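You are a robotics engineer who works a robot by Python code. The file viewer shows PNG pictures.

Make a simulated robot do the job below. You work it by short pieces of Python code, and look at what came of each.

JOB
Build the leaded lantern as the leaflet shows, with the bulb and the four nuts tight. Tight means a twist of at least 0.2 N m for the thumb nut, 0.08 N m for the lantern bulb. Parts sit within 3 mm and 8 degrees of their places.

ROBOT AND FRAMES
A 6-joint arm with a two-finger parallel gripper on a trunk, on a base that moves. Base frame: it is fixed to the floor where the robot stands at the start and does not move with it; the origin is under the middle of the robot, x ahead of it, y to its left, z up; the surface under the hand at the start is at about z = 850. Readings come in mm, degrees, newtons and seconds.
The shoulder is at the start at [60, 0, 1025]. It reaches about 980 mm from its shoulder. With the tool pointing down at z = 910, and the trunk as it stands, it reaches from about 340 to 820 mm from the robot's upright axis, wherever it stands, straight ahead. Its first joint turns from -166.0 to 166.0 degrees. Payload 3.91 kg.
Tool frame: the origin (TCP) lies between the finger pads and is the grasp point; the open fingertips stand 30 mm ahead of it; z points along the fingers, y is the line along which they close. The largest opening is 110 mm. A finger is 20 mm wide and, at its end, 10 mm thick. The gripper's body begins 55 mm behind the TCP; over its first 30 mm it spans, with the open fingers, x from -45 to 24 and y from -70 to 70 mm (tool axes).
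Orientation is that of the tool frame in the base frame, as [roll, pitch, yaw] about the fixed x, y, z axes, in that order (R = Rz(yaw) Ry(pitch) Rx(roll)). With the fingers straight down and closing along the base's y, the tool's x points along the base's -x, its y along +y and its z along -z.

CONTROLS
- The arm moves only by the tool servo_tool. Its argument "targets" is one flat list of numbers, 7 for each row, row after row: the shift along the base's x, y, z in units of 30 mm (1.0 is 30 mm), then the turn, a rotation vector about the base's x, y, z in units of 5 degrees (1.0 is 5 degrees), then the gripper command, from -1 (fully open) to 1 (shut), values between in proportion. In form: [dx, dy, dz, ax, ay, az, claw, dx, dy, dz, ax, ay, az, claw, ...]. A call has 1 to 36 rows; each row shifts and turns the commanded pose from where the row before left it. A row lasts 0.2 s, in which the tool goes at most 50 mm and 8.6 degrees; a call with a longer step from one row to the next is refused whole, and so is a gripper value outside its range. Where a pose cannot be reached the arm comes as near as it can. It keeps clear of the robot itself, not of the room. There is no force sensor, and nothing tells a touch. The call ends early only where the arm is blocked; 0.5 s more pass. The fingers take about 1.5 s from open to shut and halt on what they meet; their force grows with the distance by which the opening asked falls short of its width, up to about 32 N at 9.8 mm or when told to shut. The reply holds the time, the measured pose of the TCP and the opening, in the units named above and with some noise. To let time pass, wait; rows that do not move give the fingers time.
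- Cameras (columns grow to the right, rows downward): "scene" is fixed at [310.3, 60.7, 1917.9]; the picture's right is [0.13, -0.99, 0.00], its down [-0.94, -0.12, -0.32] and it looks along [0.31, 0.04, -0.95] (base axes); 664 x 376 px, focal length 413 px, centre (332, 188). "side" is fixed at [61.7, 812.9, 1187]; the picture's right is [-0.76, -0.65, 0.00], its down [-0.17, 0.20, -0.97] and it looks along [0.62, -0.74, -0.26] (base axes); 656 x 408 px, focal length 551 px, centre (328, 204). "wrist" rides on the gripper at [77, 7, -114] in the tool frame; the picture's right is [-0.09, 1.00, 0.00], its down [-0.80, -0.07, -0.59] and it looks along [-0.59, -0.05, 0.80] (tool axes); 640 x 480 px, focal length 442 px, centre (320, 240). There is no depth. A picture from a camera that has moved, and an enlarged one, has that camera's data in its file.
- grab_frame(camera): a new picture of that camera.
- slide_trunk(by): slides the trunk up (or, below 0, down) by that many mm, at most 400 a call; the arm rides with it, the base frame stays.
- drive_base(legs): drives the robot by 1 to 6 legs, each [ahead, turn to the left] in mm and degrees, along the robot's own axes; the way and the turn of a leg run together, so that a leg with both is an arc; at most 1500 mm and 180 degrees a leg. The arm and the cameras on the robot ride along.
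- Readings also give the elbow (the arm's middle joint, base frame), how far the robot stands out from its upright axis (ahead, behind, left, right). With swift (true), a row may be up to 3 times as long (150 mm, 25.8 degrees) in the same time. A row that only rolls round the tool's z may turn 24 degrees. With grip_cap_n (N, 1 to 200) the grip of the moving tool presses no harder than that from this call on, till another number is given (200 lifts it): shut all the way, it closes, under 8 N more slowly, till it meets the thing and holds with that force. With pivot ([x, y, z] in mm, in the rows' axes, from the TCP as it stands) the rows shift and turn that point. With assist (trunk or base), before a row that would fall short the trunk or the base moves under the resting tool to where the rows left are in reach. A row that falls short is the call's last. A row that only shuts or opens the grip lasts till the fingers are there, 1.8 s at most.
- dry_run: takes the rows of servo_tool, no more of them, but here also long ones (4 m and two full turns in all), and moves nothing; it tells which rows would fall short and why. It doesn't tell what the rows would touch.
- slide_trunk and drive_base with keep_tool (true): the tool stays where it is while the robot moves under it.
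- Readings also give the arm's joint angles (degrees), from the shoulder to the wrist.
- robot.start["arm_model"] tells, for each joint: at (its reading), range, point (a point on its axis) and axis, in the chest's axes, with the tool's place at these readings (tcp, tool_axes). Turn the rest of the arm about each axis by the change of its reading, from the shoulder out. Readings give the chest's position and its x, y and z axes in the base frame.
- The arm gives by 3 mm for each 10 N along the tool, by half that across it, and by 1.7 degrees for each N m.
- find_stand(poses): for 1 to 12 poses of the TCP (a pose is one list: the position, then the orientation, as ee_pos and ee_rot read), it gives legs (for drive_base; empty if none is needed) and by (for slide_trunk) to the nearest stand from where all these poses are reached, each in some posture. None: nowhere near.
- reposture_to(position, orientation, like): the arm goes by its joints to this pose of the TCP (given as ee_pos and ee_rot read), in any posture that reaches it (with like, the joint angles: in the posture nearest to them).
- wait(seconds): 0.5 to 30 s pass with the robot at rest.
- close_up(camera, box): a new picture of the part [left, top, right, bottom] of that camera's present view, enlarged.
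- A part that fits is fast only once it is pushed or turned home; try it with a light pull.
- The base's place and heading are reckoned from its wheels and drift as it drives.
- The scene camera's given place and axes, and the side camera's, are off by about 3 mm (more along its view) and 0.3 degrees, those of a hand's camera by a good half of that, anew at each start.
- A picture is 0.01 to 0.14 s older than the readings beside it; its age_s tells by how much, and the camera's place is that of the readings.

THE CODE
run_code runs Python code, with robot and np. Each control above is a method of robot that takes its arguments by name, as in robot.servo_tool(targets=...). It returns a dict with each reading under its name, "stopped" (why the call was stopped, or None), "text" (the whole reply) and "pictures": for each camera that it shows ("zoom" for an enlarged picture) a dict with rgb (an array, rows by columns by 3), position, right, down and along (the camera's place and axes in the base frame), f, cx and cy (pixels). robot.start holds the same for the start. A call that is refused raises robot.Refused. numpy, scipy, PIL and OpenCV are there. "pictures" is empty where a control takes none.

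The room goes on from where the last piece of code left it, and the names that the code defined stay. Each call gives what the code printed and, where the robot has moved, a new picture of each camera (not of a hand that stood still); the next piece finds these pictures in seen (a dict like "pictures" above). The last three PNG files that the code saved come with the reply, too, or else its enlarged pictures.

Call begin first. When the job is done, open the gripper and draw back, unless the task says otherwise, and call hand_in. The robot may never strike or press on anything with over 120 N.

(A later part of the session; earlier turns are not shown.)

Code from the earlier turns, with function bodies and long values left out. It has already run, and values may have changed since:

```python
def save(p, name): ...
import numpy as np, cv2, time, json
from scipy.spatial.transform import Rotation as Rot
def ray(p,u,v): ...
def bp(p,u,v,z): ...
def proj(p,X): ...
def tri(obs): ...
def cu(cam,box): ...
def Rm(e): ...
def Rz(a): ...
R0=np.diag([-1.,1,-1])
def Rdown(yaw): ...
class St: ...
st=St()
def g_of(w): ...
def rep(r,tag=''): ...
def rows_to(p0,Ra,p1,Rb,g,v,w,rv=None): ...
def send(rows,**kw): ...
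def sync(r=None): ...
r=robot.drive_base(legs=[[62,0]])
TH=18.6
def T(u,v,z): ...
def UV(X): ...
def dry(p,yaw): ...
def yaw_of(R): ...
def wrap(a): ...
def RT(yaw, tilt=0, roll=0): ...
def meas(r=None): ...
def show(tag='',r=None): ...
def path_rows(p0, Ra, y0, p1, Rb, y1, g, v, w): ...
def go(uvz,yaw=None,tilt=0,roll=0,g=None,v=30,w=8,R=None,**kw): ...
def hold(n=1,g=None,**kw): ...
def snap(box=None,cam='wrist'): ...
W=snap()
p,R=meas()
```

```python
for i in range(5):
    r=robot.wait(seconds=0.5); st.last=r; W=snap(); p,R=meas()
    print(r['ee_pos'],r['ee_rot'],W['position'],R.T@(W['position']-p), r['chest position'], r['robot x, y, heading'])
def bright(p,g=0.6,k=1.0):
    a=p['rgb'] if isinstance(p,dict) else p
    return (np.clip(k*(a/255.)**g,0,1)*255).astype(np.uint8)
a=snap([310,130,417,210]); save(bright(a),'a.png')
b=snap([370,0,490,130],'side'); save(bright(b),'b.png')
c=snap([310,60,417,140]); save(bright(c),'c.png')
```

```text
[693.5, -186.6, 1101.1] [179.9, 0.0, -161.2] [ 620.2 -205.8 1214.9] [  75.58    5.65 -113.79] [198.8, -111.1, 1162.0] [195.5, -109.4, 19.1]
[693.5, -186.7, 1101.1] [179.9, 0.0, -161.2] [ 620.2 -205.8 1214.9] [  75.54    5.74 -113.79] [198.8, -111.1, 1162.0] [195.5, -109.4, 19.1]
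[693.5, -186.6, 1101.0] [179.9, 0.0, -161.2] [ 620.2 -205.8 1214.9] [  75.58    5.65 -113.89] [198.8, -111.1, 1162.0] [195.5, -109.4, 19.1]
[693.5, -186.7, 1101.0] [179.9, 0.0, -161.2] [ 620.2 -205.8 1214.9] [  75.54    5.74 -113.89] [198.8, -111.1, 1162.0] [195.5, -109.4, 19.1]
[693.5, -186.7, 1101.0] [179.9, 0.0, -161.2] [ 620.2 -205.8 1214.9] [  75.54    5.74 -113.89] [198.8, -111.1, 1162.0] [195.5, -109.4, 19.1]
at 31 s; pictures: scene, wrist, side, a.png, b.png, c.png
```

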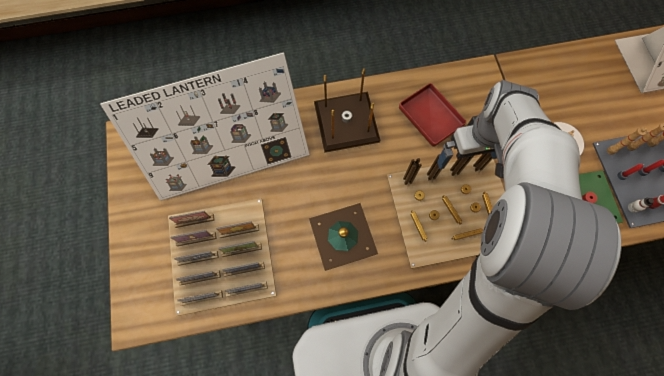

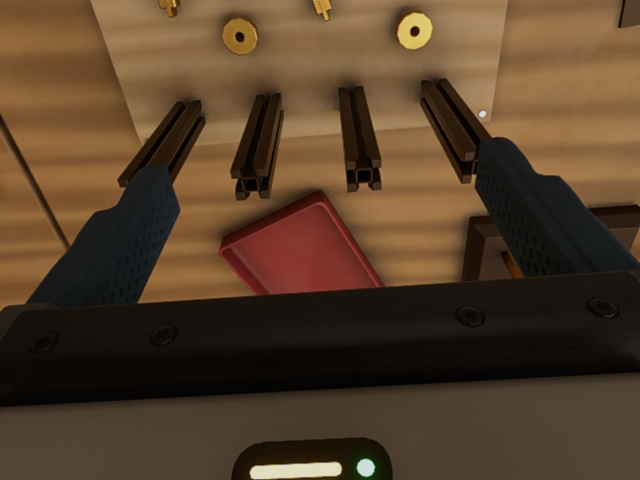

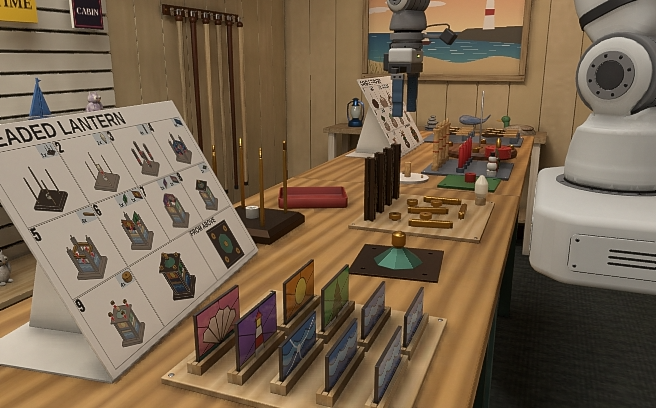

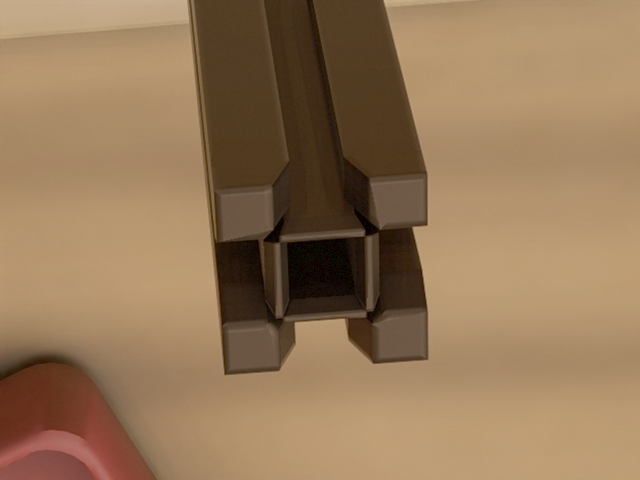

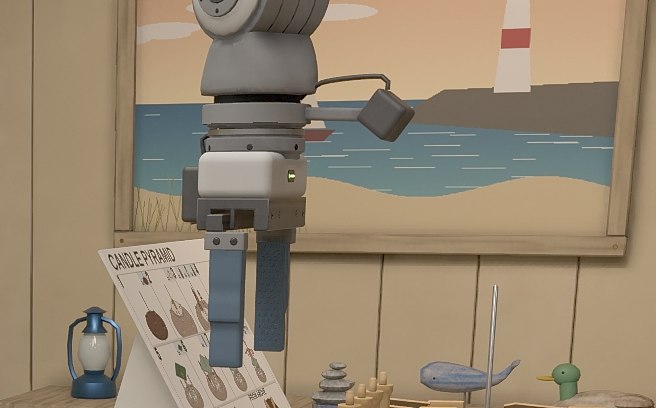

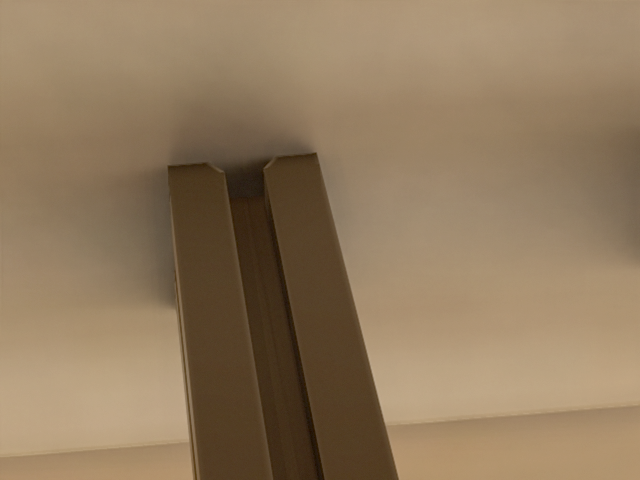

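```python
from scipy.ndimage import map_coordinates, gaussian_filter, gaussian_filter1d
from scipy.optimize import least_squares
W0=robot.start['pictures']['wrist']; print(W0['position'], robot.start['ee_pos'])
def snap(box=None,cam='wrist'):
    p=(robot.grab_frame(camera=cam)['pictures'][cam] if box is None else cu(cam,box))
    p=dict(p); p['tp'],p['tR']=meas(); p['cam']=cam; p['cp']=st.pos.copy(); p['cR']=st.R.copy()
    return p
def settle(t=0.5):
    st.last=robot.wait(seconds=t); return st.last
SZ={'wrist':(640,480),'scene':(664,376),'side':(656,408)}
def zoom_at(full,X,k=4):
    cam=full['cam']; w,h=SZ[cam]; u,v=proj(full,X); bw,bh=w/k,h/k
    l=float(np.clip(u-bw/2,0,w-bw)); t=float(np.clip(v-bh/2,0,h-bh))
    return snap([round(l),round(t),round(l)+round(bw),round(t)+round(bh)],cam)
def ortho(p,c,half,res=0.1):
    # c in table frame; picture: up=+U, left=+V
    n=int(2*half/res); s=(np.arange(n)-(n-1)/2)*res
    VV,UU=np.meshgrid(c[1]-s,c[0]-s)
    X=np.stack([UU,VV,np.full_like(UU,c[2])],-1)@Rz(TH).T
    uv=proj(p,X).astype(np.float32)
    return cv2.remap(p['rgb'],uv[...,0]-0.5,uv[...,1]-0.5,cv2.INTER_LINEAR)
go([560,-250,1120],0)
go([500,-105,1000],0); settle(); show(); V0=snap()
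save(ortho(V0,[528,-105,853],100,0.3),'a.png')
```

```text
[ 370.9   -9.5 1313.9] [448.1, -15.5, 1198.7]
 t=35 uvz [ 501.36 -105.74 1003.4 ] yaw 0.30 | m-c [ 1.36 -0.74  3.4 ] [0.1 0.1 0.3] | w 109.9 J7 12.0
at 35 s; pictures: scene, wrist, side, a.png
```

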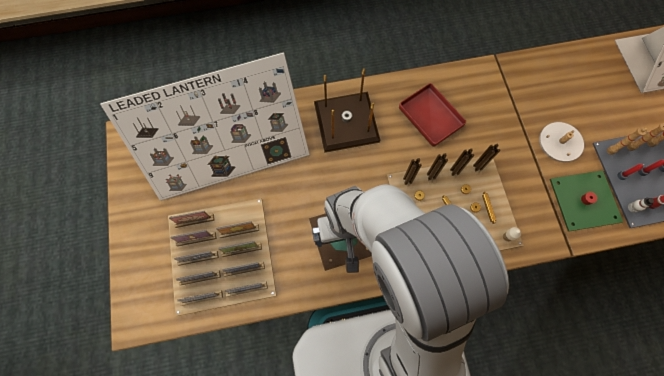

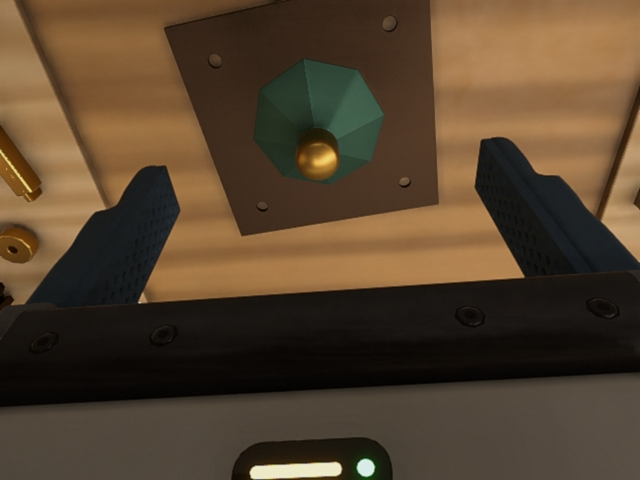

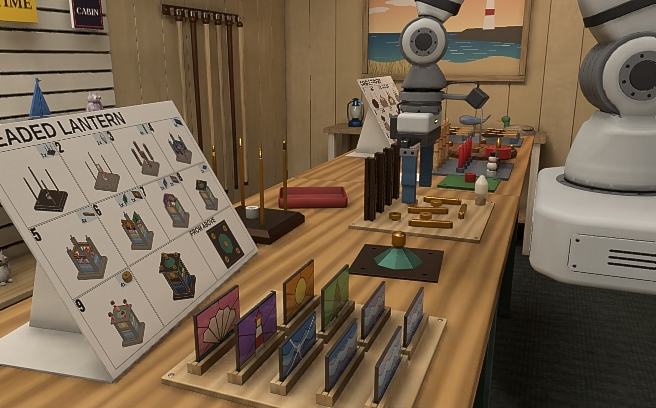

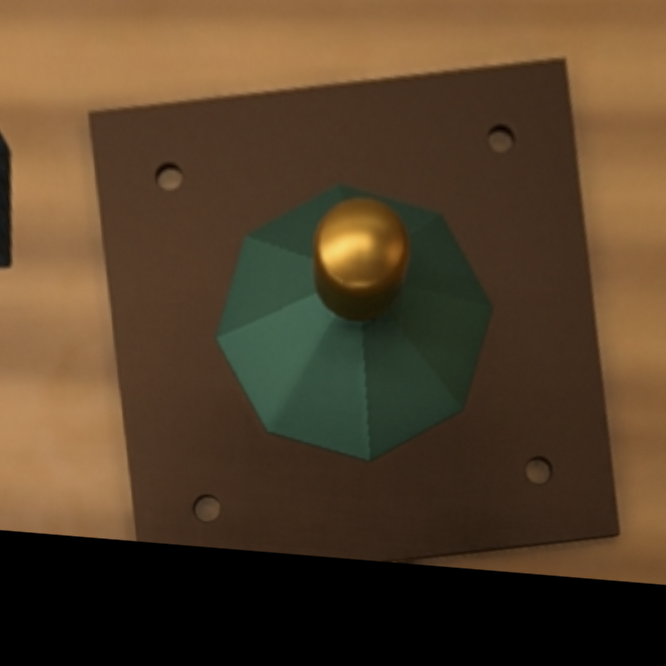

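```python
RC=np.array([521.,-111.,853.])
CAL=[]
def view_of(c,yaw,dist,tilt=0,roll=0,off=35):
    # place tool so that c lies 'dist' ahead of the TCP along tool z and 'off' to the far side from the camera
    R=RT(yaw,tilt,roll); return UV(T(*c)-R@np.array([-off,0,dist]))
for yaw,dist,tilt,roll in [(0,150,0,0),(0,110,0,0),(0,150,-15,0),(0,150,20,0),(45,150,0,0),(90,150,0,0),(90,150,-25,0),(90,150,15,0),(90,150,0,15),(135,150,0,0),(165,120,0,0),(90,110,0,0),(0,220,0,0),(-45,150,0,0),(-90,150,0,0),(-90,150,-25,0),(-90,110,0,0),(-135,150,0,0),(-90,220,0,0)]:
    pos=view_of(RC,yaw,dist,tilt,roll,45)
    go(pos,yaw,tilt,roll); settle(); f=snap(); z=zoom_at(f,T(*RC),2)
    CAL.append((f,z)); p,R=meas()
    show(str((yaw,dist,tilt,roll))); print('     cam in tool(meas)',R.T@(f['position']-p),' (cmd)',st.R.T@(f['position']-st.pos))
go([500,-110,1050],0)
```

```text
(0, 150, 0, 0) t=36 uvz [ 495.28 -107.81 1003.8 ] yaw 0.30 | m-c [19.28  3.19  0.8 ] [0.1 0.1 0.3] | w 109.9 J7 11.9 
     cam in tool(meas) [  75.25    6.97 -113.66]  (cmd) [  55.8     9.58 -114.6 ]
(0, 110, 0, 0) t=37 uvz [ 498.39 -105.48  973.7 ] yaw 0.30 | m-c [22.39  5.52 10.7 ] [-0.4  0.7  0.3] | w 109.9 J7 13.4 
     cam in tool(meas) [  76.74    7.33 -115.13]  (cmd) [  52.98   13.27 -126.7 ]
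(0, 150, -15, 0) t=38 uvz [ 498.39 -105.48  973.7 ] yaw 0.30 | m-c [ 59.68   5.52 -12.54] [-0.44 15.7   0.25] | w 109.9 J7 13.4 
     cam in tool(meas) [  76.74    7.33 -115.13]  (cmd) [ -11.62   13.27 -103.99]
(0, 150, 20, 0) t=40 uvz [ 588.32 -105.67  997.9 ] yaw 0.00 | m-c [ 58.31   5.33 -11.44] [-0.09 15.3   0.05] | w 109.9 J7 4.2 
     cam in tool(meas) [  76.42    8.23 -114.5 ]  (cmd) [ -15.2    13.76 -139.78]
(45, 150, 0, 0) t=43 uvz [ 548.61 -136.52  991.6 ] yaw 45.20 | m-c [ 59.43   6.3  -11.4 ] [-11.19  10.73   0.24] | w 109.9 J7 -21.4 
     cam in tool(meas) [  76.02    7.81 -114.38]  (cmd) [  -3.75  -29.3  -119.1 ]
(90, 150, 0, 0) t=45 uvz [ 580.36 -149.41  990.6 ] yaw 89.90 | m-c [ 59.36   6.59 -12.4 ] [-15.6   -0.28  -0.06] | w 109.9 J7 -49.6 
     cam in tool(meas) [  77.72    7.35 -114.97]  (cmd) [  37.35  -51.32 -119.2 ]
(90, 150, -25, 0) t=47 uvz [ 580.38 -208.3   957.2 ] yaw 90.30 | m-c [ 59.38   6.88 -12.73] [-15.6   -0.04   0.3 ] | w 109.9 J7 -125.2 
     cam in tool(meas) [  77.68    7.35 -114.02]  (cmd) [  43.33  -52.52 -116.28]
(90, 150, 15, 0) t=49 uvz [ 580.79 -107.67  998.3 ] yaw 90.10 | m-c [ 59.79   7.97 -11.24] [-15.6   -0.38   0.25] | w 109.9 J7 -30.5 
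     cam in tool(meas) [  77.93    6.32 -114.98]  (cmd) [  33.55  -52.68 -122.87]
(90, 150, 0, 15) t=50 uvz [ 545.29 -147.32  986.1 ] yaw 86.20 | m-c [ 63.11   8.68 -11.79] [-16.08   1.03  -3.85] | w 109.9 J7 0.9 
     cam in tool(meas) [  76.78    7.45 -116.86]  (cmd) [  31.72  -53.2  -106.26]
(135, 150, 0, 0) t=53 uvz [ 614.74 -133.76  990.  ] yaw 135.20 | m-c [ 61.92   9.05 -13.  ] [-12.   -11.06   0.1 ] | w 109.9 J7 -79.5 
     cam in tool(meas) [  76.81    7.34 -114.36]  (cmd) [  79.    -44.39 -118.4 ]
(165, 120, 0, 0) t=54 uvz [ 627.36 -112.58  961.1 ] yaw 165.50 | m-c [ 62.89  10.06 -11.9 ] [ -5.14 -15.61   0.35] | w 109.9 J7 -85.6 
     cam in tool(meas) [  75.28    7.86 -115.11]  (cmd) [  97.88  -20.49 -119.9 ]
(90, 110, 0, 0) t=57 uvz [ 583.12 -144.65  952.3 ] yaw 90.50 | m-c [ 62.12  11.35 -10.7 ] [-16.4    0.72   0.38] | w 109.9 J7 -42.9 
     cam in tool(meas) [  78.74    7.05 -112.98]  (cmd) [  32.3   -57.03 -120.  ]
(0, 220, 0, 0) t=61 uvz [ 538.85  -99.99 1060.6 ] yaw 0.20 | m-c [ 62.85  11.01 -12.4 ] [ 0.67 16.4   0.1 ] | w 109.9 J7 6.3 
     cam in tool(meas) [  79.32    6.15 -115.75]  (cmd) [ -19.45   15.59 -121.1 ]
(-45, 150, 0, 0) t=63 uvz [550.77 -68.66 990.6 ] yaw -44.80 | m-c [ 61.59  10.52 -12.4 ] [12.21 10.84  0.06] | w 109.9 J7 31.9 
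     cam in tool(meas) [  77.53    5.23 -114.89]  (cmd) [   6.05   54.06 -119.7 ]
(-90, 150, 0, 0) t=65 uvz [580.91 -54.96 991.9 ] yaw -89.60 | m-c [ 59.91  11.04 -11.1 ] [16.2  -0.84  0.27] | w 109.9 J7 60.7 
     cam in tool(meas) [  76.59    7.18 -115.11]  (cmd) [  52.48   65.   -120.9 ]
(-90, 150, -25, 0) t=67 uvz [582.57   4.52 956.5 ] yaw -89.80 | m-c [ 61.57  11.34 -13.43] [16.7  -0.45  0.34] | w 109.9 J7 133.6 
     cam in tool(meas) [  76.51    5.39 -115.01]  (cmd) [  56.19   65.63 -124.81]
(-90, 110, 0, 0) t=68 uvz [582.81 -56.23 951.  ] yaw -89.50 | m-c [ 61.81   9.77 -12.  ] [16.4  -0.82  0.37] | w 109.9 J7 48.3 
     cam in tool(meas) [  76.64    6.13 -114.23]  (cmd) [  51.06   65.78 -119.3 ]
(-135, 150, 0, 0) t=70 uvz [614.46 -68.46 991.2 ] yaw -134.40 | m-c [ 61.64  10.72 -11.8 ] [ 11.1  -12.38   0.45] | w 109.9 J7 95.7 
     cam in tool(meas) [  76.4     6.48 -114.87]  (cmd) [  91.58   40.06 -120.2 ]
(-90, 220, 0, 0) t=73 uvz [ 581.93  -54.77 1061.1 ] yaw -89.50 | m-c [ 60.93  11.23 -11.9 ] [16.5  -0.72  0.38] | w 109.9 J7 73.6 
     cam in tool(meas) [  76.      7.26 -115.07]  (cmd) [  51.44   66.23 -120.1 ]
at 75 s; pictures: scene, wrist, side, 140_zoom.png, 144_zoom.png, 148_zoom.png
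```

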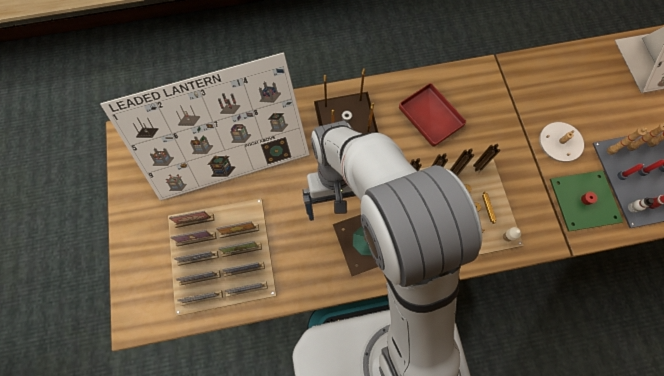

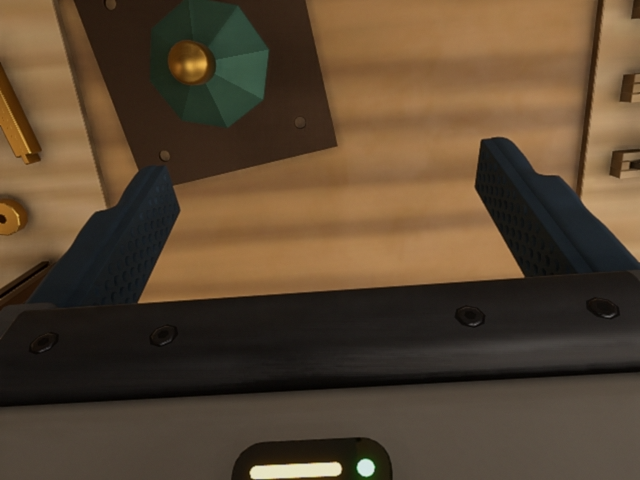

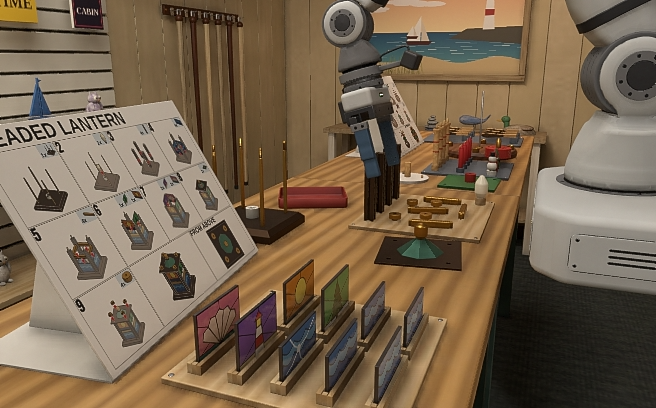

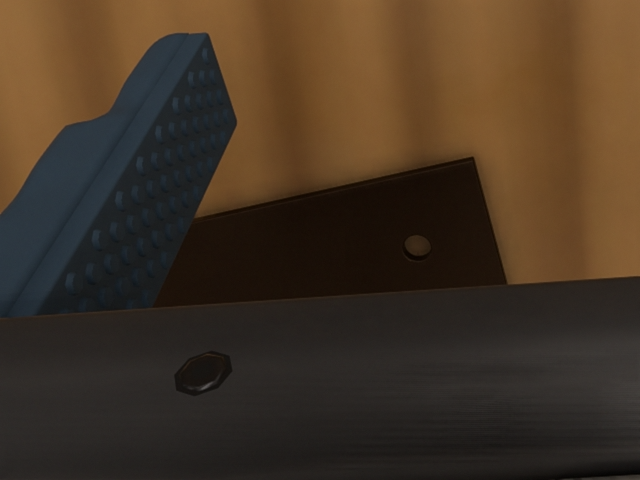

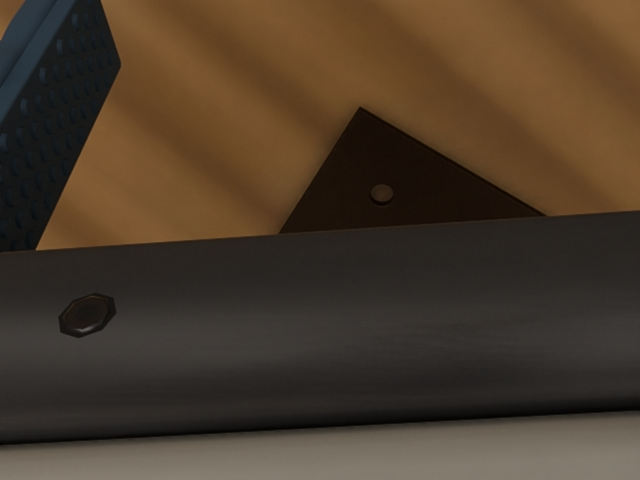

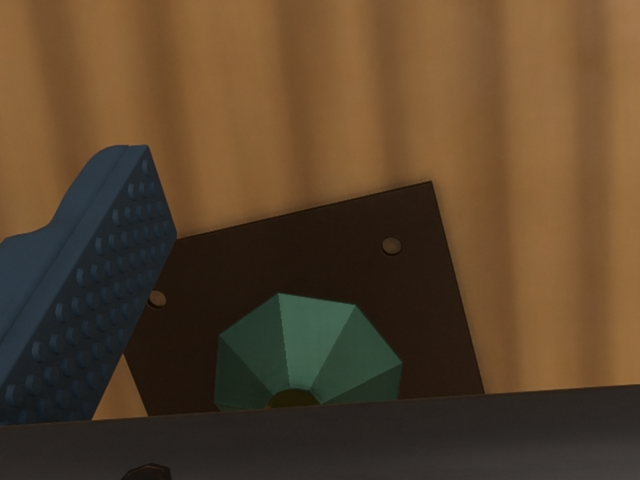

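```python
r=sync(); print(r['text']); st.yaw=wrap(yaw_of(st.R)-TH); show()
def flat(rows): return [float(x) for row in rows for x in row]
def check(rows):
    # dry run with rows merged to at most 36
    k=int(np.ceil(len(rows)/36)); m=[]
    for i in range(0,len(rows),k):
        d=np.zeros(3);R=Rot.identity()
        for row in rows[i:i+k]:
            d+=row[:3]; R=Rot.from_rotvec(np.array(row[3:6])*5,degrees=True)*R
        m.append(list(d)+list(R.as_rotvec(degrees=True)/5)+[row[6]])
    t=robot.dry_run(targets=flat(m))['text']
    if 'every row is in reach' not in t: raise RuntimeError('dry run: '+t)
def send(rows,tol=5,rtol=2.5,**kw):
    if any(any(abs(x)>0 for x in row[:6]) for row in rows): check(rows)
    for i in range(0,len(rows),36):
        ch=rows[i:i+36]
        r=robot.servo_tool(targets=flat(ch),**kw)
        for row in ch:
            st.pos=st.pos+np.array(row[:3])*30; st.R=Rot.from_rotvec(np.array(row[3:6])*5,degrees=True).as_matrix()@st.R; st.g=row[6]
        st.last=r; p,R=meas(r)
        e=np.linalg.norm(p-st.pos); er=np.degrees(Rot.from_matrix(R@st.R.T).magnitude())
        extra=[k for k in r if k not in KNOWN]
        if r['stopped'] or e>tol or er>rtol or extra or 'short' in r['text']:
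            print('!!',r['text'],extra); show('dev'); 
            raise RuntimeError('deviation %.1f mm %.1f deg, stopped=%s'%(e,er,r['stopped']))
    return r
KNOWN=set(robot.start.keys())|{'joints allow a turn about the tool\'s z of'}
print(list(r.keys()))
try:
    print(dry(T(440,-110,980),TH))
except Exception as e: print(e)
go([560,-110,1100],0); show()
go([600,-400,1200],0); show()
a=cu('scene',[290,140,510,280])
```

```text
time: 76.0
ee_pos: [565.0, 85.1, 1037.9]
ee_rot: [179.0, -16.3, -160.7]
gripper_width: 109.9
joint angles: [-8.6, 20.8, 0.0, 125.9, 4.5, 49.5, 5.2]
elbow: [412.5, -5.2, 1522.9]
trunk travel left (down, up): [-588.0, 22.0]
robot x, y, heading: [195.5, -109.4, 19.1]
stands out: [519.0, 260.0, 263.0, 263.0]
chest position: [198.8, -111.1, 1162.9]
chest axes: [[0.9452, 0.3265, -0.0001], [-0.3265, 0.9452, 0.0], [0.0001, 0.0001, 1.0]]
 t=76 uvz [ 562.63  -99.56 1037.9 ] yaw 0.70 | m-c [0. 0. 0.] [0. 0. 0.] | w 109.9 J7 5.2 
['stopped', 'text', 'time', 'ee_pos', 'ee_rot', 'gripper_width', 'joint angles', 'elbow', 'trunk travel left (down, up)', 'robot x, y, heading', 'stands out', 'chest position', 'chest axes', 'pictures']
would fall short: row 1 (row 1: joint 3 at its end (1 is at the shoulder); short by 44.0 mm and 5.0 degrees; the last pose is in reach with the trunk moved by -200.0 mm; with assist the robot looks for a place from which the rows are in reach)
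 t=77 uvz [ 558.49 -109.98 1100.7 ] yaw -0.20 | m-c [-1.51  0.02  0.7 ] [-0.1  0.1 -0.2] | w 109.9 J7 9.8 
 t=80 uvz [ 601.01 -399.67 1201.8 ] yaw -0.20 | m-c [1.01 0.33 1.8 ] [ 0.1  0.2 -0.2] | w 109.9 J7 -30.6
at 80 s; pictures: scene, wrist, side, 157_zoom.png
```

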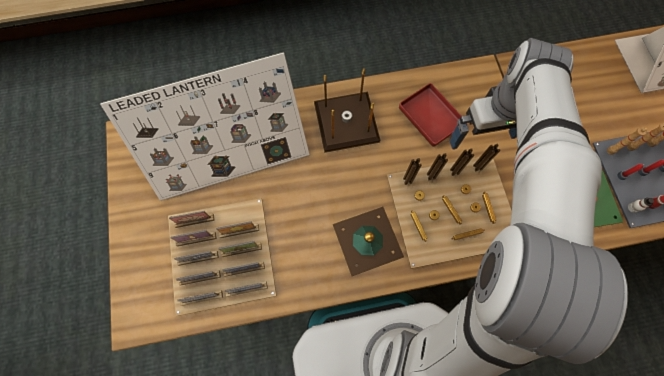

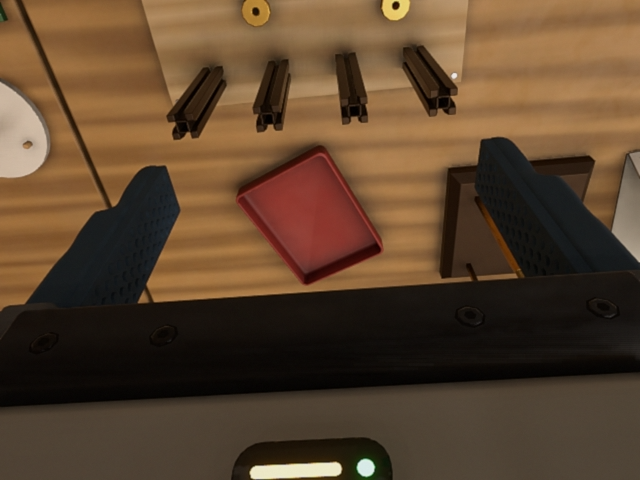

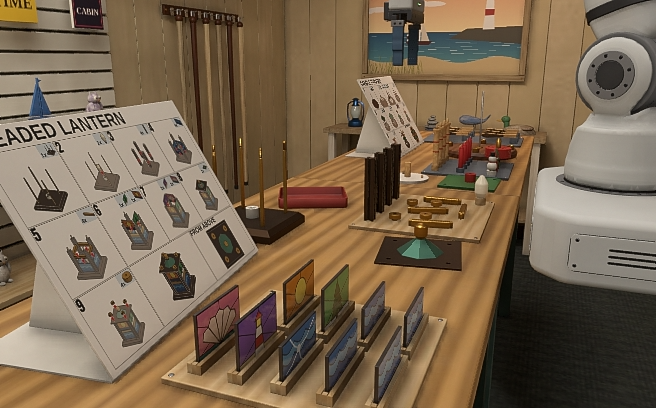

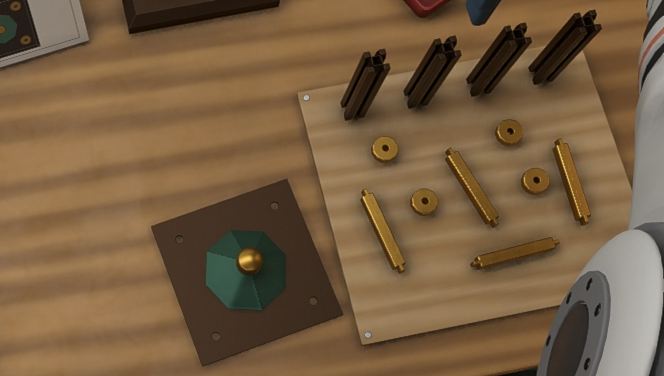

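```python
S=seen['scene'];D=seen['side']
print('leaf top right',UV(tri([(S,284,53),(D,171,100)])[0]),' bottom right',UV(tri([(S,311,156),(D,259,251)])[0]))
LC=np.array([851.,-188.,894.])
go([760,-188,1200],0); go([780,-188,1110],0); settle(); show(); f=snap()
z=zoom_at(f,T(*LC),6); save(bright(z,0.8),'a.png')
z=zoom_at(f,T(801,-138,1015),6); save(bright(z,0.8),'b.png')
```

```text
leaf top right [ 923.21  -48.05 1113.88]  bottom right [771.53 -70.38 850.43]
 t=84 uvz [ 779.12 -187.71 1109.1 ] yaw -0.20 | m-c [-0.88  0.29 -0.9 ] [-0.2  0.2 -0.2] | w 109.9 J7 -1.7
at 83 s; pictures: scene, wrist, side, a.png, b.png
```

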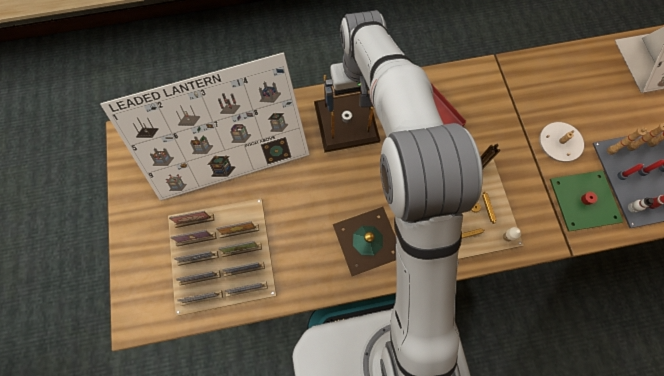

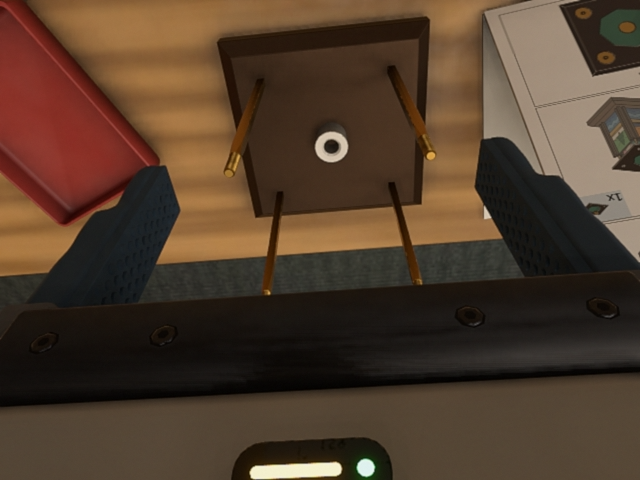

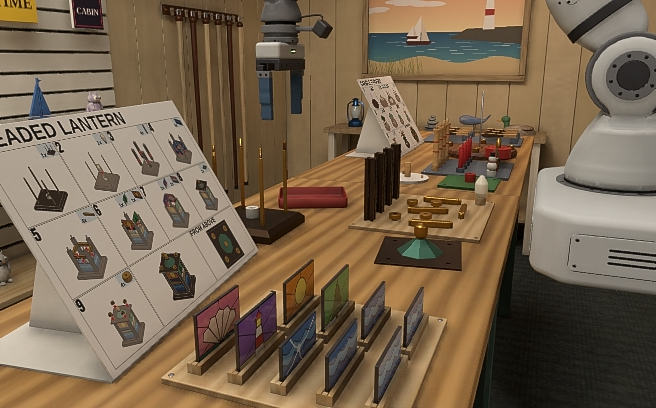

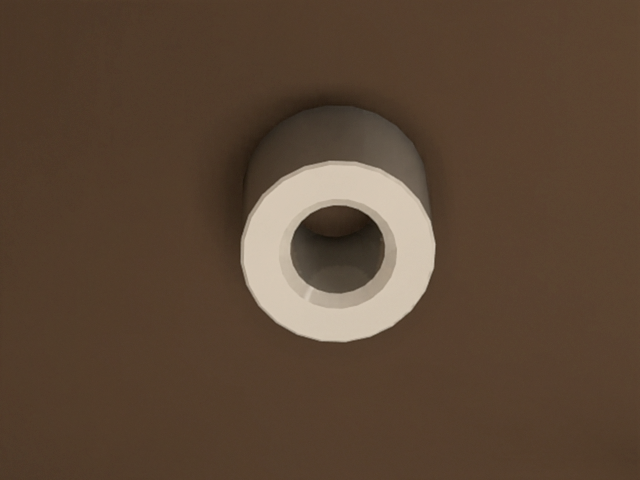

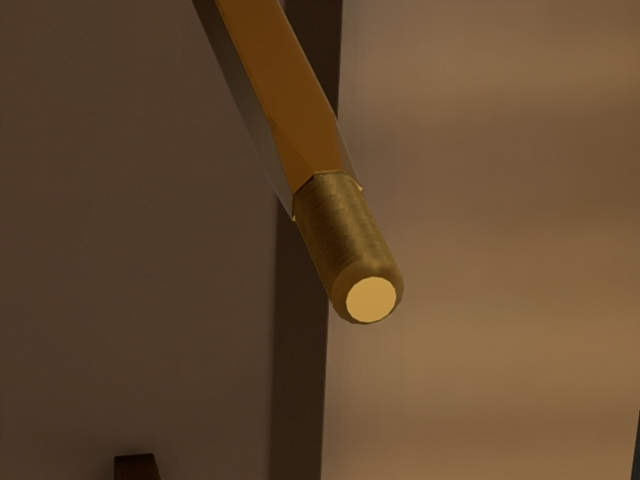

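```python
FE={'S':LC.copy(),'NL':np.array([801.,-138,1023]),'NR':np.array([801.,-238,1023]),'FL':np.array([901.,-138,1023]),'FR':np.array([901.,-238,1023])}
import matplotlib.path as mpath
VIS=mpath.Path([(8,8),(632,8),(632,255),(575,175),(515,130),(470,130),(468,190),(515,268),(150,292),(188,210),(172,158),(135,158),(85,205),(8,292)])
def visible(f,X): 
    return VIS.contains_point(proj(f,X))
CAL=[]
def cal_view(yaw,dist,tilt=0,roll=0,off=18):
    pos=view_of([851,-188,1023],yaw,dist,tilt,roll,off)
    try: go(pos,yaw,tilt,roll)
    except RuntimeError as e:
        if 'dry run' in str(e): print('skip',yaw,dist,tilt,e); return
        raise
    settle(); f=snap(); zs={k:zoom_at(f,T(*X),6) for k,X in FE.items() if visible(f,T(*X))}
    CAL.append((f,zs)); show(str((yaw,dist,tilt,roll))+str(list(zs)))
for a in [(0,90),(0,65),(0,130),(0,100,15),(0,100,-15),(45,90),(90,90),(90,65),(90,100,15),(90,100,-15),(135,90),(160,90)]:
    cal_view(*a)
```

```text
Traceback (most recent call last):
  File "code19", line 3, in <module>
    import matplotlib.path as mpath
ModuleNotFoundError: No module named 'matplotlib'
at 83 s; pictures: none, as the robot has not moved
```

```python
VIS=np.array([(8,8),(632,8),(632,255),(575,175),(515,130),(470,130),(468,190),(515,268),(150,292),(188,210),(172,158),(135,158),(85,205),(8,292)],np.float32)
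def visible(f,X): 
    u,v=proj(f,X); return cv2.pointPolygonTest(VIS,(float(u),float(v)),False)>0
CAL=[]
def cal_view(yaw,dist,tilt=0,roll=0,off=18):
    pos=view_of([851,-188,1023],yaw,dist,tilt,roll,off)
    try: go(pos,yaw,tilt,roll)
    except RuntimeError as e:
        if 'dry run' in str(e): print('skip',yaw,dist,tilt,e); return
        raise
    settle(); f=snap(); zs={k:zoom_at(f,T(*X),6) for k,X in FE.items() if visible(f,T(*X))}
    CAL.append((f,zs)); show(str((yaw,dist,tilt,roll))+str(list(zs)))
for a in [(0,90),(0,65),(0,130),(0,100,15),(0,100,-15),(45,90),(90,90),(90,65),(90,100,15),(90,100,-15),(135,90),(160,90)]:
    cal_view(*a)
def mosaic(ims,cols=4,size=(320,240)):
    ims=[cv2.resize(i['rgb'] if isinstance(i,dict) else i,size,interpolation=cv2.INTER_AREA) for i in ims]
    while len(ims)%cols: ims.append(np.zeros_like(ims[0]))
    return np.vstack([np.hstack(ims[i:i+cols]) for i in range(0,len(ims),cols)])
save(mosaic([z for f,zs in CAL for z in zs.values()],8,(200,150)),'a.png')
```

```text
(0, 90, 0, 0)['S', 'NL', 'NR', 'FL', 'FR'] t=85 uvz [ 830.44 -188.21 1114.1 ] yaw -0.20 | m-c [-2.56 -0.21  1.1 ] [-0.2  0.2 -0.2] | w 109.9 J7 -1.6 
(0, 65, 0, 0)['S', 'NL', 'NR', 'FL', 'FR'] t=86 uvz [ 831.11 -186.53 1089.2 ] yaw -0.20 | m-c [-1.89  1.47  1.2 ] [-0.2  0.2 -0.2] | w 109.9 J7 -1.5 
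(0, 130, 0, 0)['S', 'NL', 'NR', 'FL', 'FR'] t=88 uvz [ 832.35 -186.32 1152.9 ] yaw -0.20 | m-c [-0.65  1.68 -0.1 ] [-0.2  0.2 -0.2] | w 109.9 J7 -1.5 
(0, 100, 15, 0)['S', 'NL', 'NR', 'FL', 'FR'] t=89 uvz [ 858.84 -188.8  1124.7 ] yaw -0.30 | m-c [-0.65 -0.8   0.45] [ 0.   0.1 -0.3] | w 109.9 J7 -1.3 
(0, 100, -15, 0)['S', 'NL', 'NR', 'FL', 'FR'] t=91 uvz [ 805.03 -186.3  1114.4 ] yaw -0.10 | m-c [-2.71  1.7  -0.53] [-0.19  0.3  -0.15] | w 109.9 J7 -2.1 
(45, 90, 0, 0)['S', 'NL', 'FL', 'FR'] t=93 uvz [ 836.67 -201.07 1114.  ] yaw 44.70 | m-c [-1.6  -0.34  1.  ] [-0.21  0.21 -0.3 ] | w 109.9 J7 -47.5 
(90, 90, 0, 0)['S', 'NL', 'NR', 'FL', 'FR'] t=95 uvz [ 849.62 -204.58 1114.4 ] yaw 89.60 | m-c [-1.38  1.42  1.4 ] [-0.4  0.2 -0.4] | w 109.9 J7 -92.7 
(90, 65, 0, 0)['S', 'NL', 'NR', 'FL', 'FR'] t=96 uvz [ 849.72 -204.3  1090.7 ] yaw 89.50 | m-c [-1.28  1.7   2.7 ] [-0.3  0.1 -0.5] | w 109.9 J7 -92.5 
(90, 100, 15, 0)['S', 'NL', 'NR', 'FL', 'FR'] t=98 uvz [ 850.74 -179.32 1125.6 ] yaw 89.70 | m-c [-0.26  0.19  1.35] [-0.   -0.1  -0.27] | w 109.9 J7 -79.2 
(90, 100, -15, 0)['S', 'NL', 'NR', 'FL', 'FR'] t=100 uvz [ 849.39 -231.3  1116.6 ] yaw 89.80 | m-c [-1.61 -0.03  1.67] [-0.1  0.  -0.2] | w 109.9 J7 -106.3 
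(135, 90, 0, 0)['S', 'NL', 'NR', 'FL'] t=102 uvz [ 862.41 -200.44 1114.6 ] yaw 134.70 | m-c [-1.32  0.28  1.6 ] [-0.  -0.  -0.3] | w 109.9 J7 -137.5 
(160, 90, 0, 0)['S', 'NL', 'NR', 'FL'] t=104 uvz [ 866.1  -193.88 1114.4 ] yaw 159.40 | m-c [-1.82  0.28  1.4 ] [-0.06  0.13 -0.6 ] | w 109.9 J7 -161.6
at 104 s; pictures: scene, wrist, side, a.png
```

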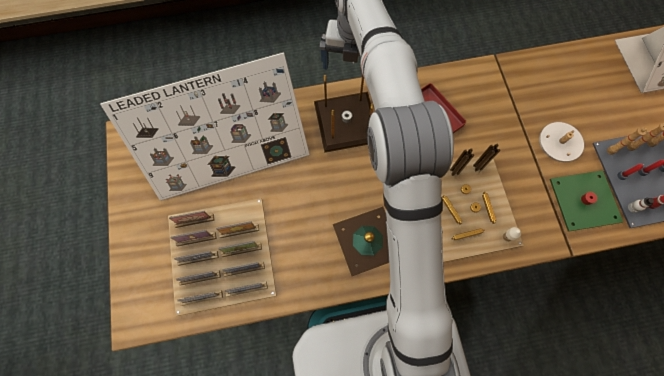

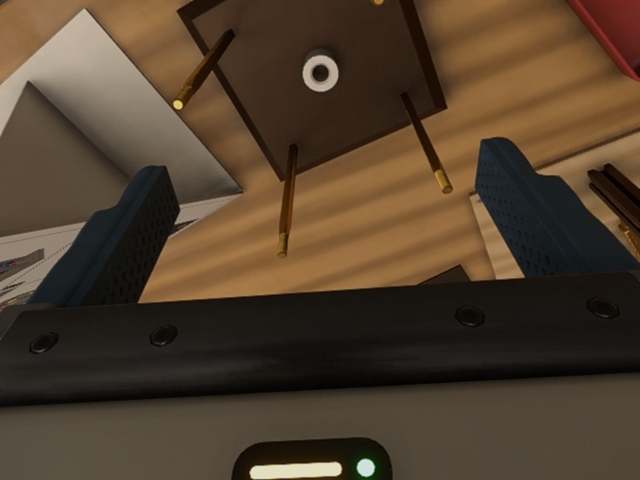

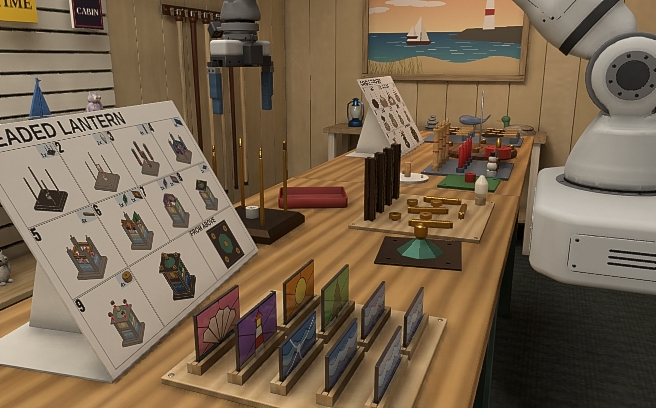

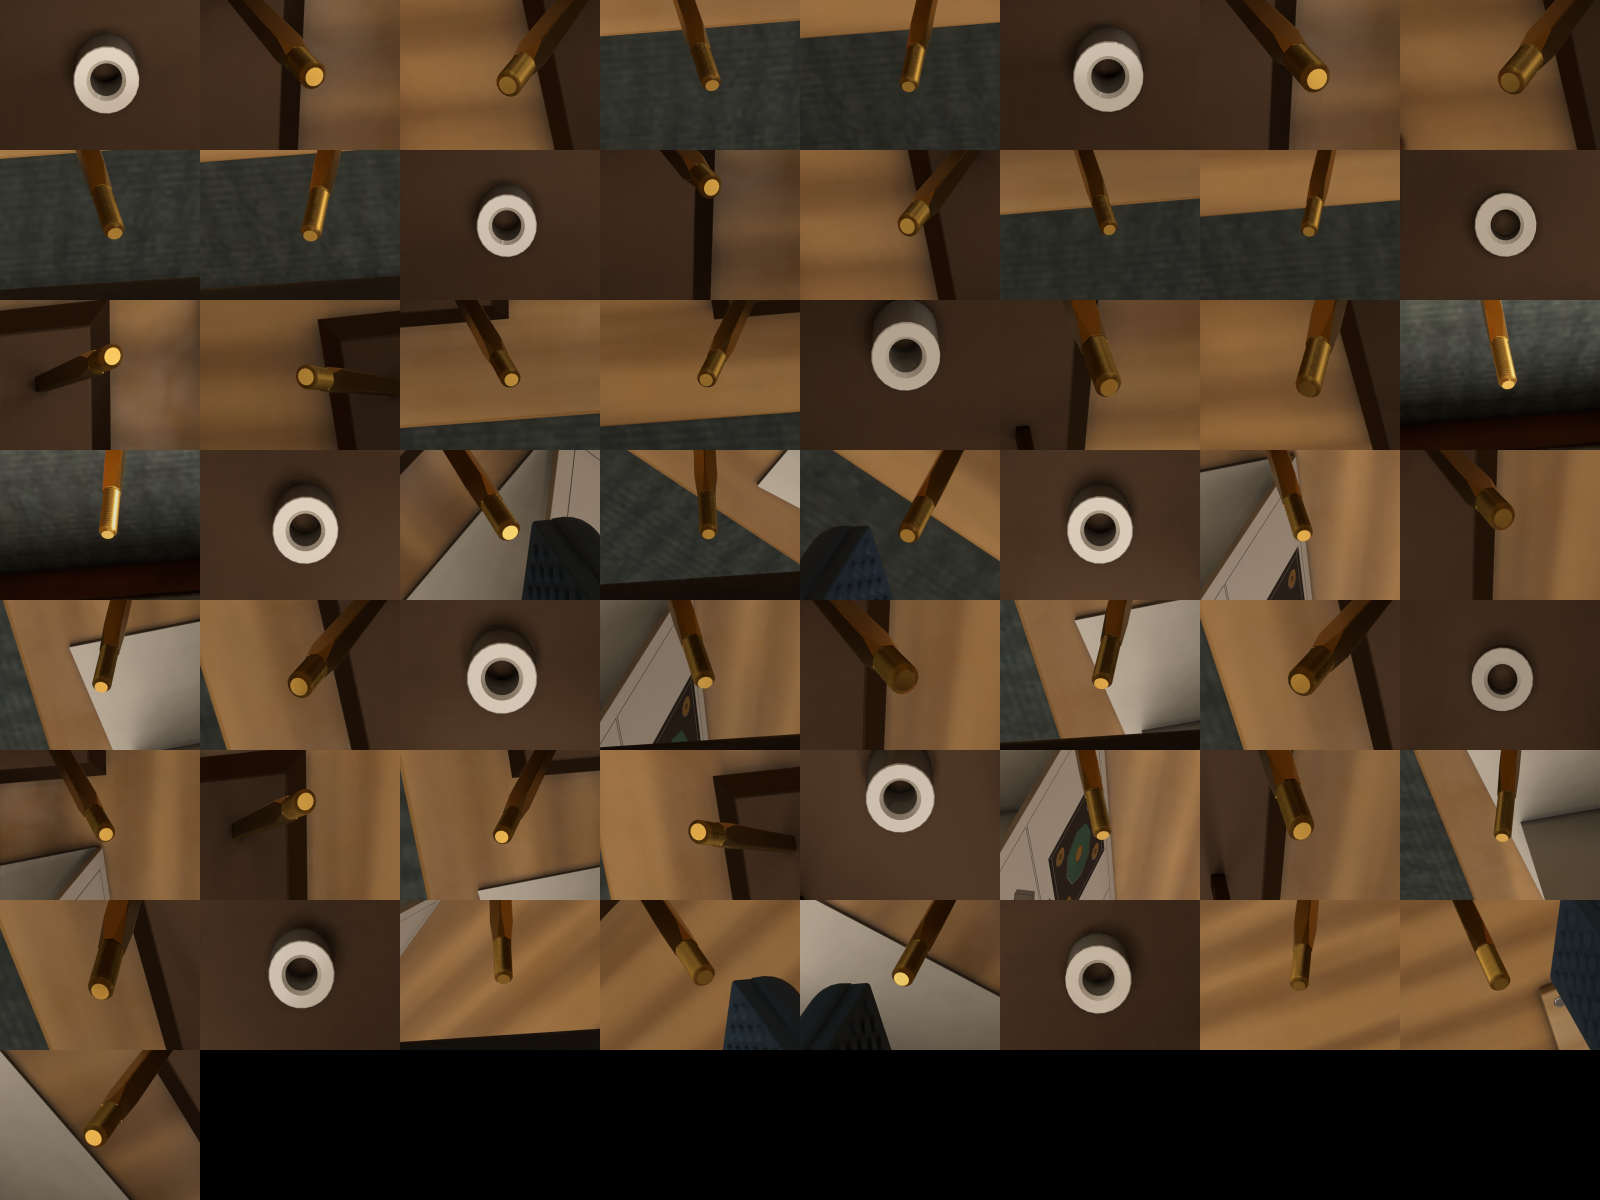

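```python
def gray(a): return a.astype(np.float32)@np.array([.3,.5,.2],np.float32)
def find_circle(p,c,rs,search=5,res=0.05,sign=1,chan=None,sig=1.5):
    half=max(rs)+search+1; o=ortho(p,c,half,res); g=gray(o) if chan is None else chan(o)
    g=gaussian_filter(np.log(g+20),sig); gy,gx=np.gradient(g); m=np.hypot(gx,gy)+1e-9
    s=np.minimum(m,0.02)/m; gx=(gx*s).astype(np.float32); gy=(gy*s).astype(np.float32)
    n=g.shape[0]; best=None
    for r in rs:
        R=r/res; k=int(R+3); yy,xx=np.mgrid[-k:k+1,-k:k+1]; d=np.hypot(xx,yy)+1e-9
        w=np.exp(-(d-R)**2/2); w/=w.sum()
        sc=-sign*(cv2.filter2D(gx,-1,(w*xx/d).astype(np.float32))+cv2.filter2D(gy,-1,(w*yy/d).astype(np.float32)))
        a=int(n/2-search/res); sub=sc[a:n-a,a:n-a]; i,j=np.unravel_index(sub.argmax(),sub.shape)
        if best is None or sub[i,j]>best[0]: best=(sub[i,j],r,i+a,j+a)
    sc,r,i,j=best
    X=np.array([c[0]-(i-(n-1)/2)*res,c[1]-(j-(n-1)/2)*res,c[2]])
    vis=o.copy(); cv2.circle(vis,(int(j),int(i)),int(r/res),(255,0,0),1)
    return X,r,sc,vis
OBS=[];vs=[]
for i,(f,zs) in enumerate(CAL):
    for k,z in zs.items():
        if k=='S': X,r,sc,vis=find_circle(z,FE[k],np.arange(11.5,12.6,0.1),res=0.08)
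        else: X,r,sc,vis=find_circle(z,FE[k],np.arange(1.6,2.2,0.05))
        uv=proj(z,T(*X)); OBS.append((i,k,z,uv,sc)); vs.append(vis)
        print(i,k,X,round(r,2),round(float(sc),4))
save(mosaic(vs,10,(160,160)),'a.png')
```

```text
0 S [ 853.36 -185.32  894.  ] 12.5 0.0149
0 NL [ 802.98 -134.53 1023.  ] 2.05 0.0199
0 NR [ 803.52 -236.72 1023.  ] 2.05 0.0199
0 FL [ 905.27 -133.97 1023.  ] 2.05 0.0199
0 FR [ 905.77 -236.22 1023.  ] 2.05 0.0199
1 S [ 852.56 -185.    894.  ] 12.5 0.015
1 NL [ 802.33 -134.18 1023.  ] 2.05 0.0199
1 NR [ 802.92 -236.38 1023.  ] 2.05 0.0198
1 FL [ 904.58 -133.62 1023.  ] 2.05 0.0199
1 FR [ 905.17 -235.82 1023.  ] 2.05 0.0199
2 S [ 852.08 -185.4   894.  ] 12.5 0.0191
2 NL [ 801.92 -135.03 1023.  ] 2.05 0.0199
2 NR [ 802.62 -236.18 1023.  ] 2.0 0.0199
2 FL [ 902.98 -134.38 1023.  ] 2.0 0.0199
2 FR [ 903.73 -235.47 1023.  ] 2.0 0.0199
3 S [ 851.6  -185.72  894.  ] 12.5 0.0112
3 NL [ 801.12 -134.97 1023.  ] 2.05 0.0199
3 NR [ 801.58 -236.57 1023.  ] 2.05 0.0199
3 FL [ 902.58 -134.53 1023.  ] 2.05 0.0199
3 FR [ 903.12 -236.03 1023.  ] 2.0 0.0199
4 S [ 853.68 -185.64  894.  ] 12.5 0.0154
4 NL [ 804.12 -135.38 1023.  ] 2.0 0.0195
4 NR [ 804.77 -237.03 1023.  ] 1.95 0.0125
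4 FL [ 905.83 -134.62 1023.  ] 2.0 0.0199
4 FR [ 902.67 -234.12 1023.  ] 2.05 0.0134
5 S [ 851.28 -184.68  894.  ] 12.5 0.0187
5 NL [ 800.62 -133.93 1023.  ] 2.05 0.0199
5 FL [ 902.27 -133.18 1023.  ] 2.05 0.0199
5 FR [ 902.83 -234.78 1023.  ] 2.05 0.0199
6 S [ 850.88 -185.48  894.  ] 12.5 0.0182
6 NL [ 799.52 -134.07 1023.  ] 2.0 0.0199
6 NR [ 800.02 -235.82 1023.  ] 2.05 0.0196
6 FL [ 901.33 -133.43 1023.  ] 2.0 0.0158
6 FR [ 901.83 -235.32 1023.  ] 2.05 0.0199
7 S [ 850.16 -186.68  894.  ] 12.5 0.0185
7 NL [ 799.23 -134.97 1023.  ] 2.0 0.0198
7 NR [ 799.62 -237.07 1023.  ] 1.85 0.0103
7 FL [ 901.08 -134.57 1023.  ] 2.0 0.0189
7 FR [ 901.48 -236.43 1023.  ] 2.05 0.0199
8 S [ 850.16 -185.96  894.  ] 12.5 0.0107
8 NL [ 798.98 -134.72 1023.  ] 2.05 0.0199
8 NR [ 799.58 -236.82 1023.  ] 2.05 0.0199
8 FL [ 901.02 -134.12 1023.  ] 2.05 0.0199
8 FR [ 901.62 -236.18 1023.  ] 2.05 0.0199
9 S [ 850.96 -185.08  894.  ] 12.5 0.0176
9 NL [ 801.77 -136.78 1023.  ] 1.6 0.0119
9 NR [ 799.98 -234.72 1023.  ] 2.0 0.0199
9 FL [ 896.02 -134.28 1023.  ] 2.2 0.0079
9 FR [ 902.08 -234.12 1023.  ] 2.05 0.0198
10 S [ 850.32 -188.28  894.  ] 12.5 0.0188
10 NL [ 798.98 -137.62 1023.  ] 1.9 0.012
10 NR [ 799.42 -238.72 1023.  ] 2.0 0.0187
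10 FL [ 900.02 -136.88 1023.  ] 2.0 0.0199
11 S [ 849.28 -186.6   894.  ] 12.5 0.0123
11 NL [ 797.02 -135.53 1023.  ] 1.95 0.0118
11 NR [ 802.27 -236.47 1023.  ] 1.9 0.0108
11 FL [ 899.12 -134.82 1023.  ] 2.05 0.0199
at 104 s; pictures: a.png
```

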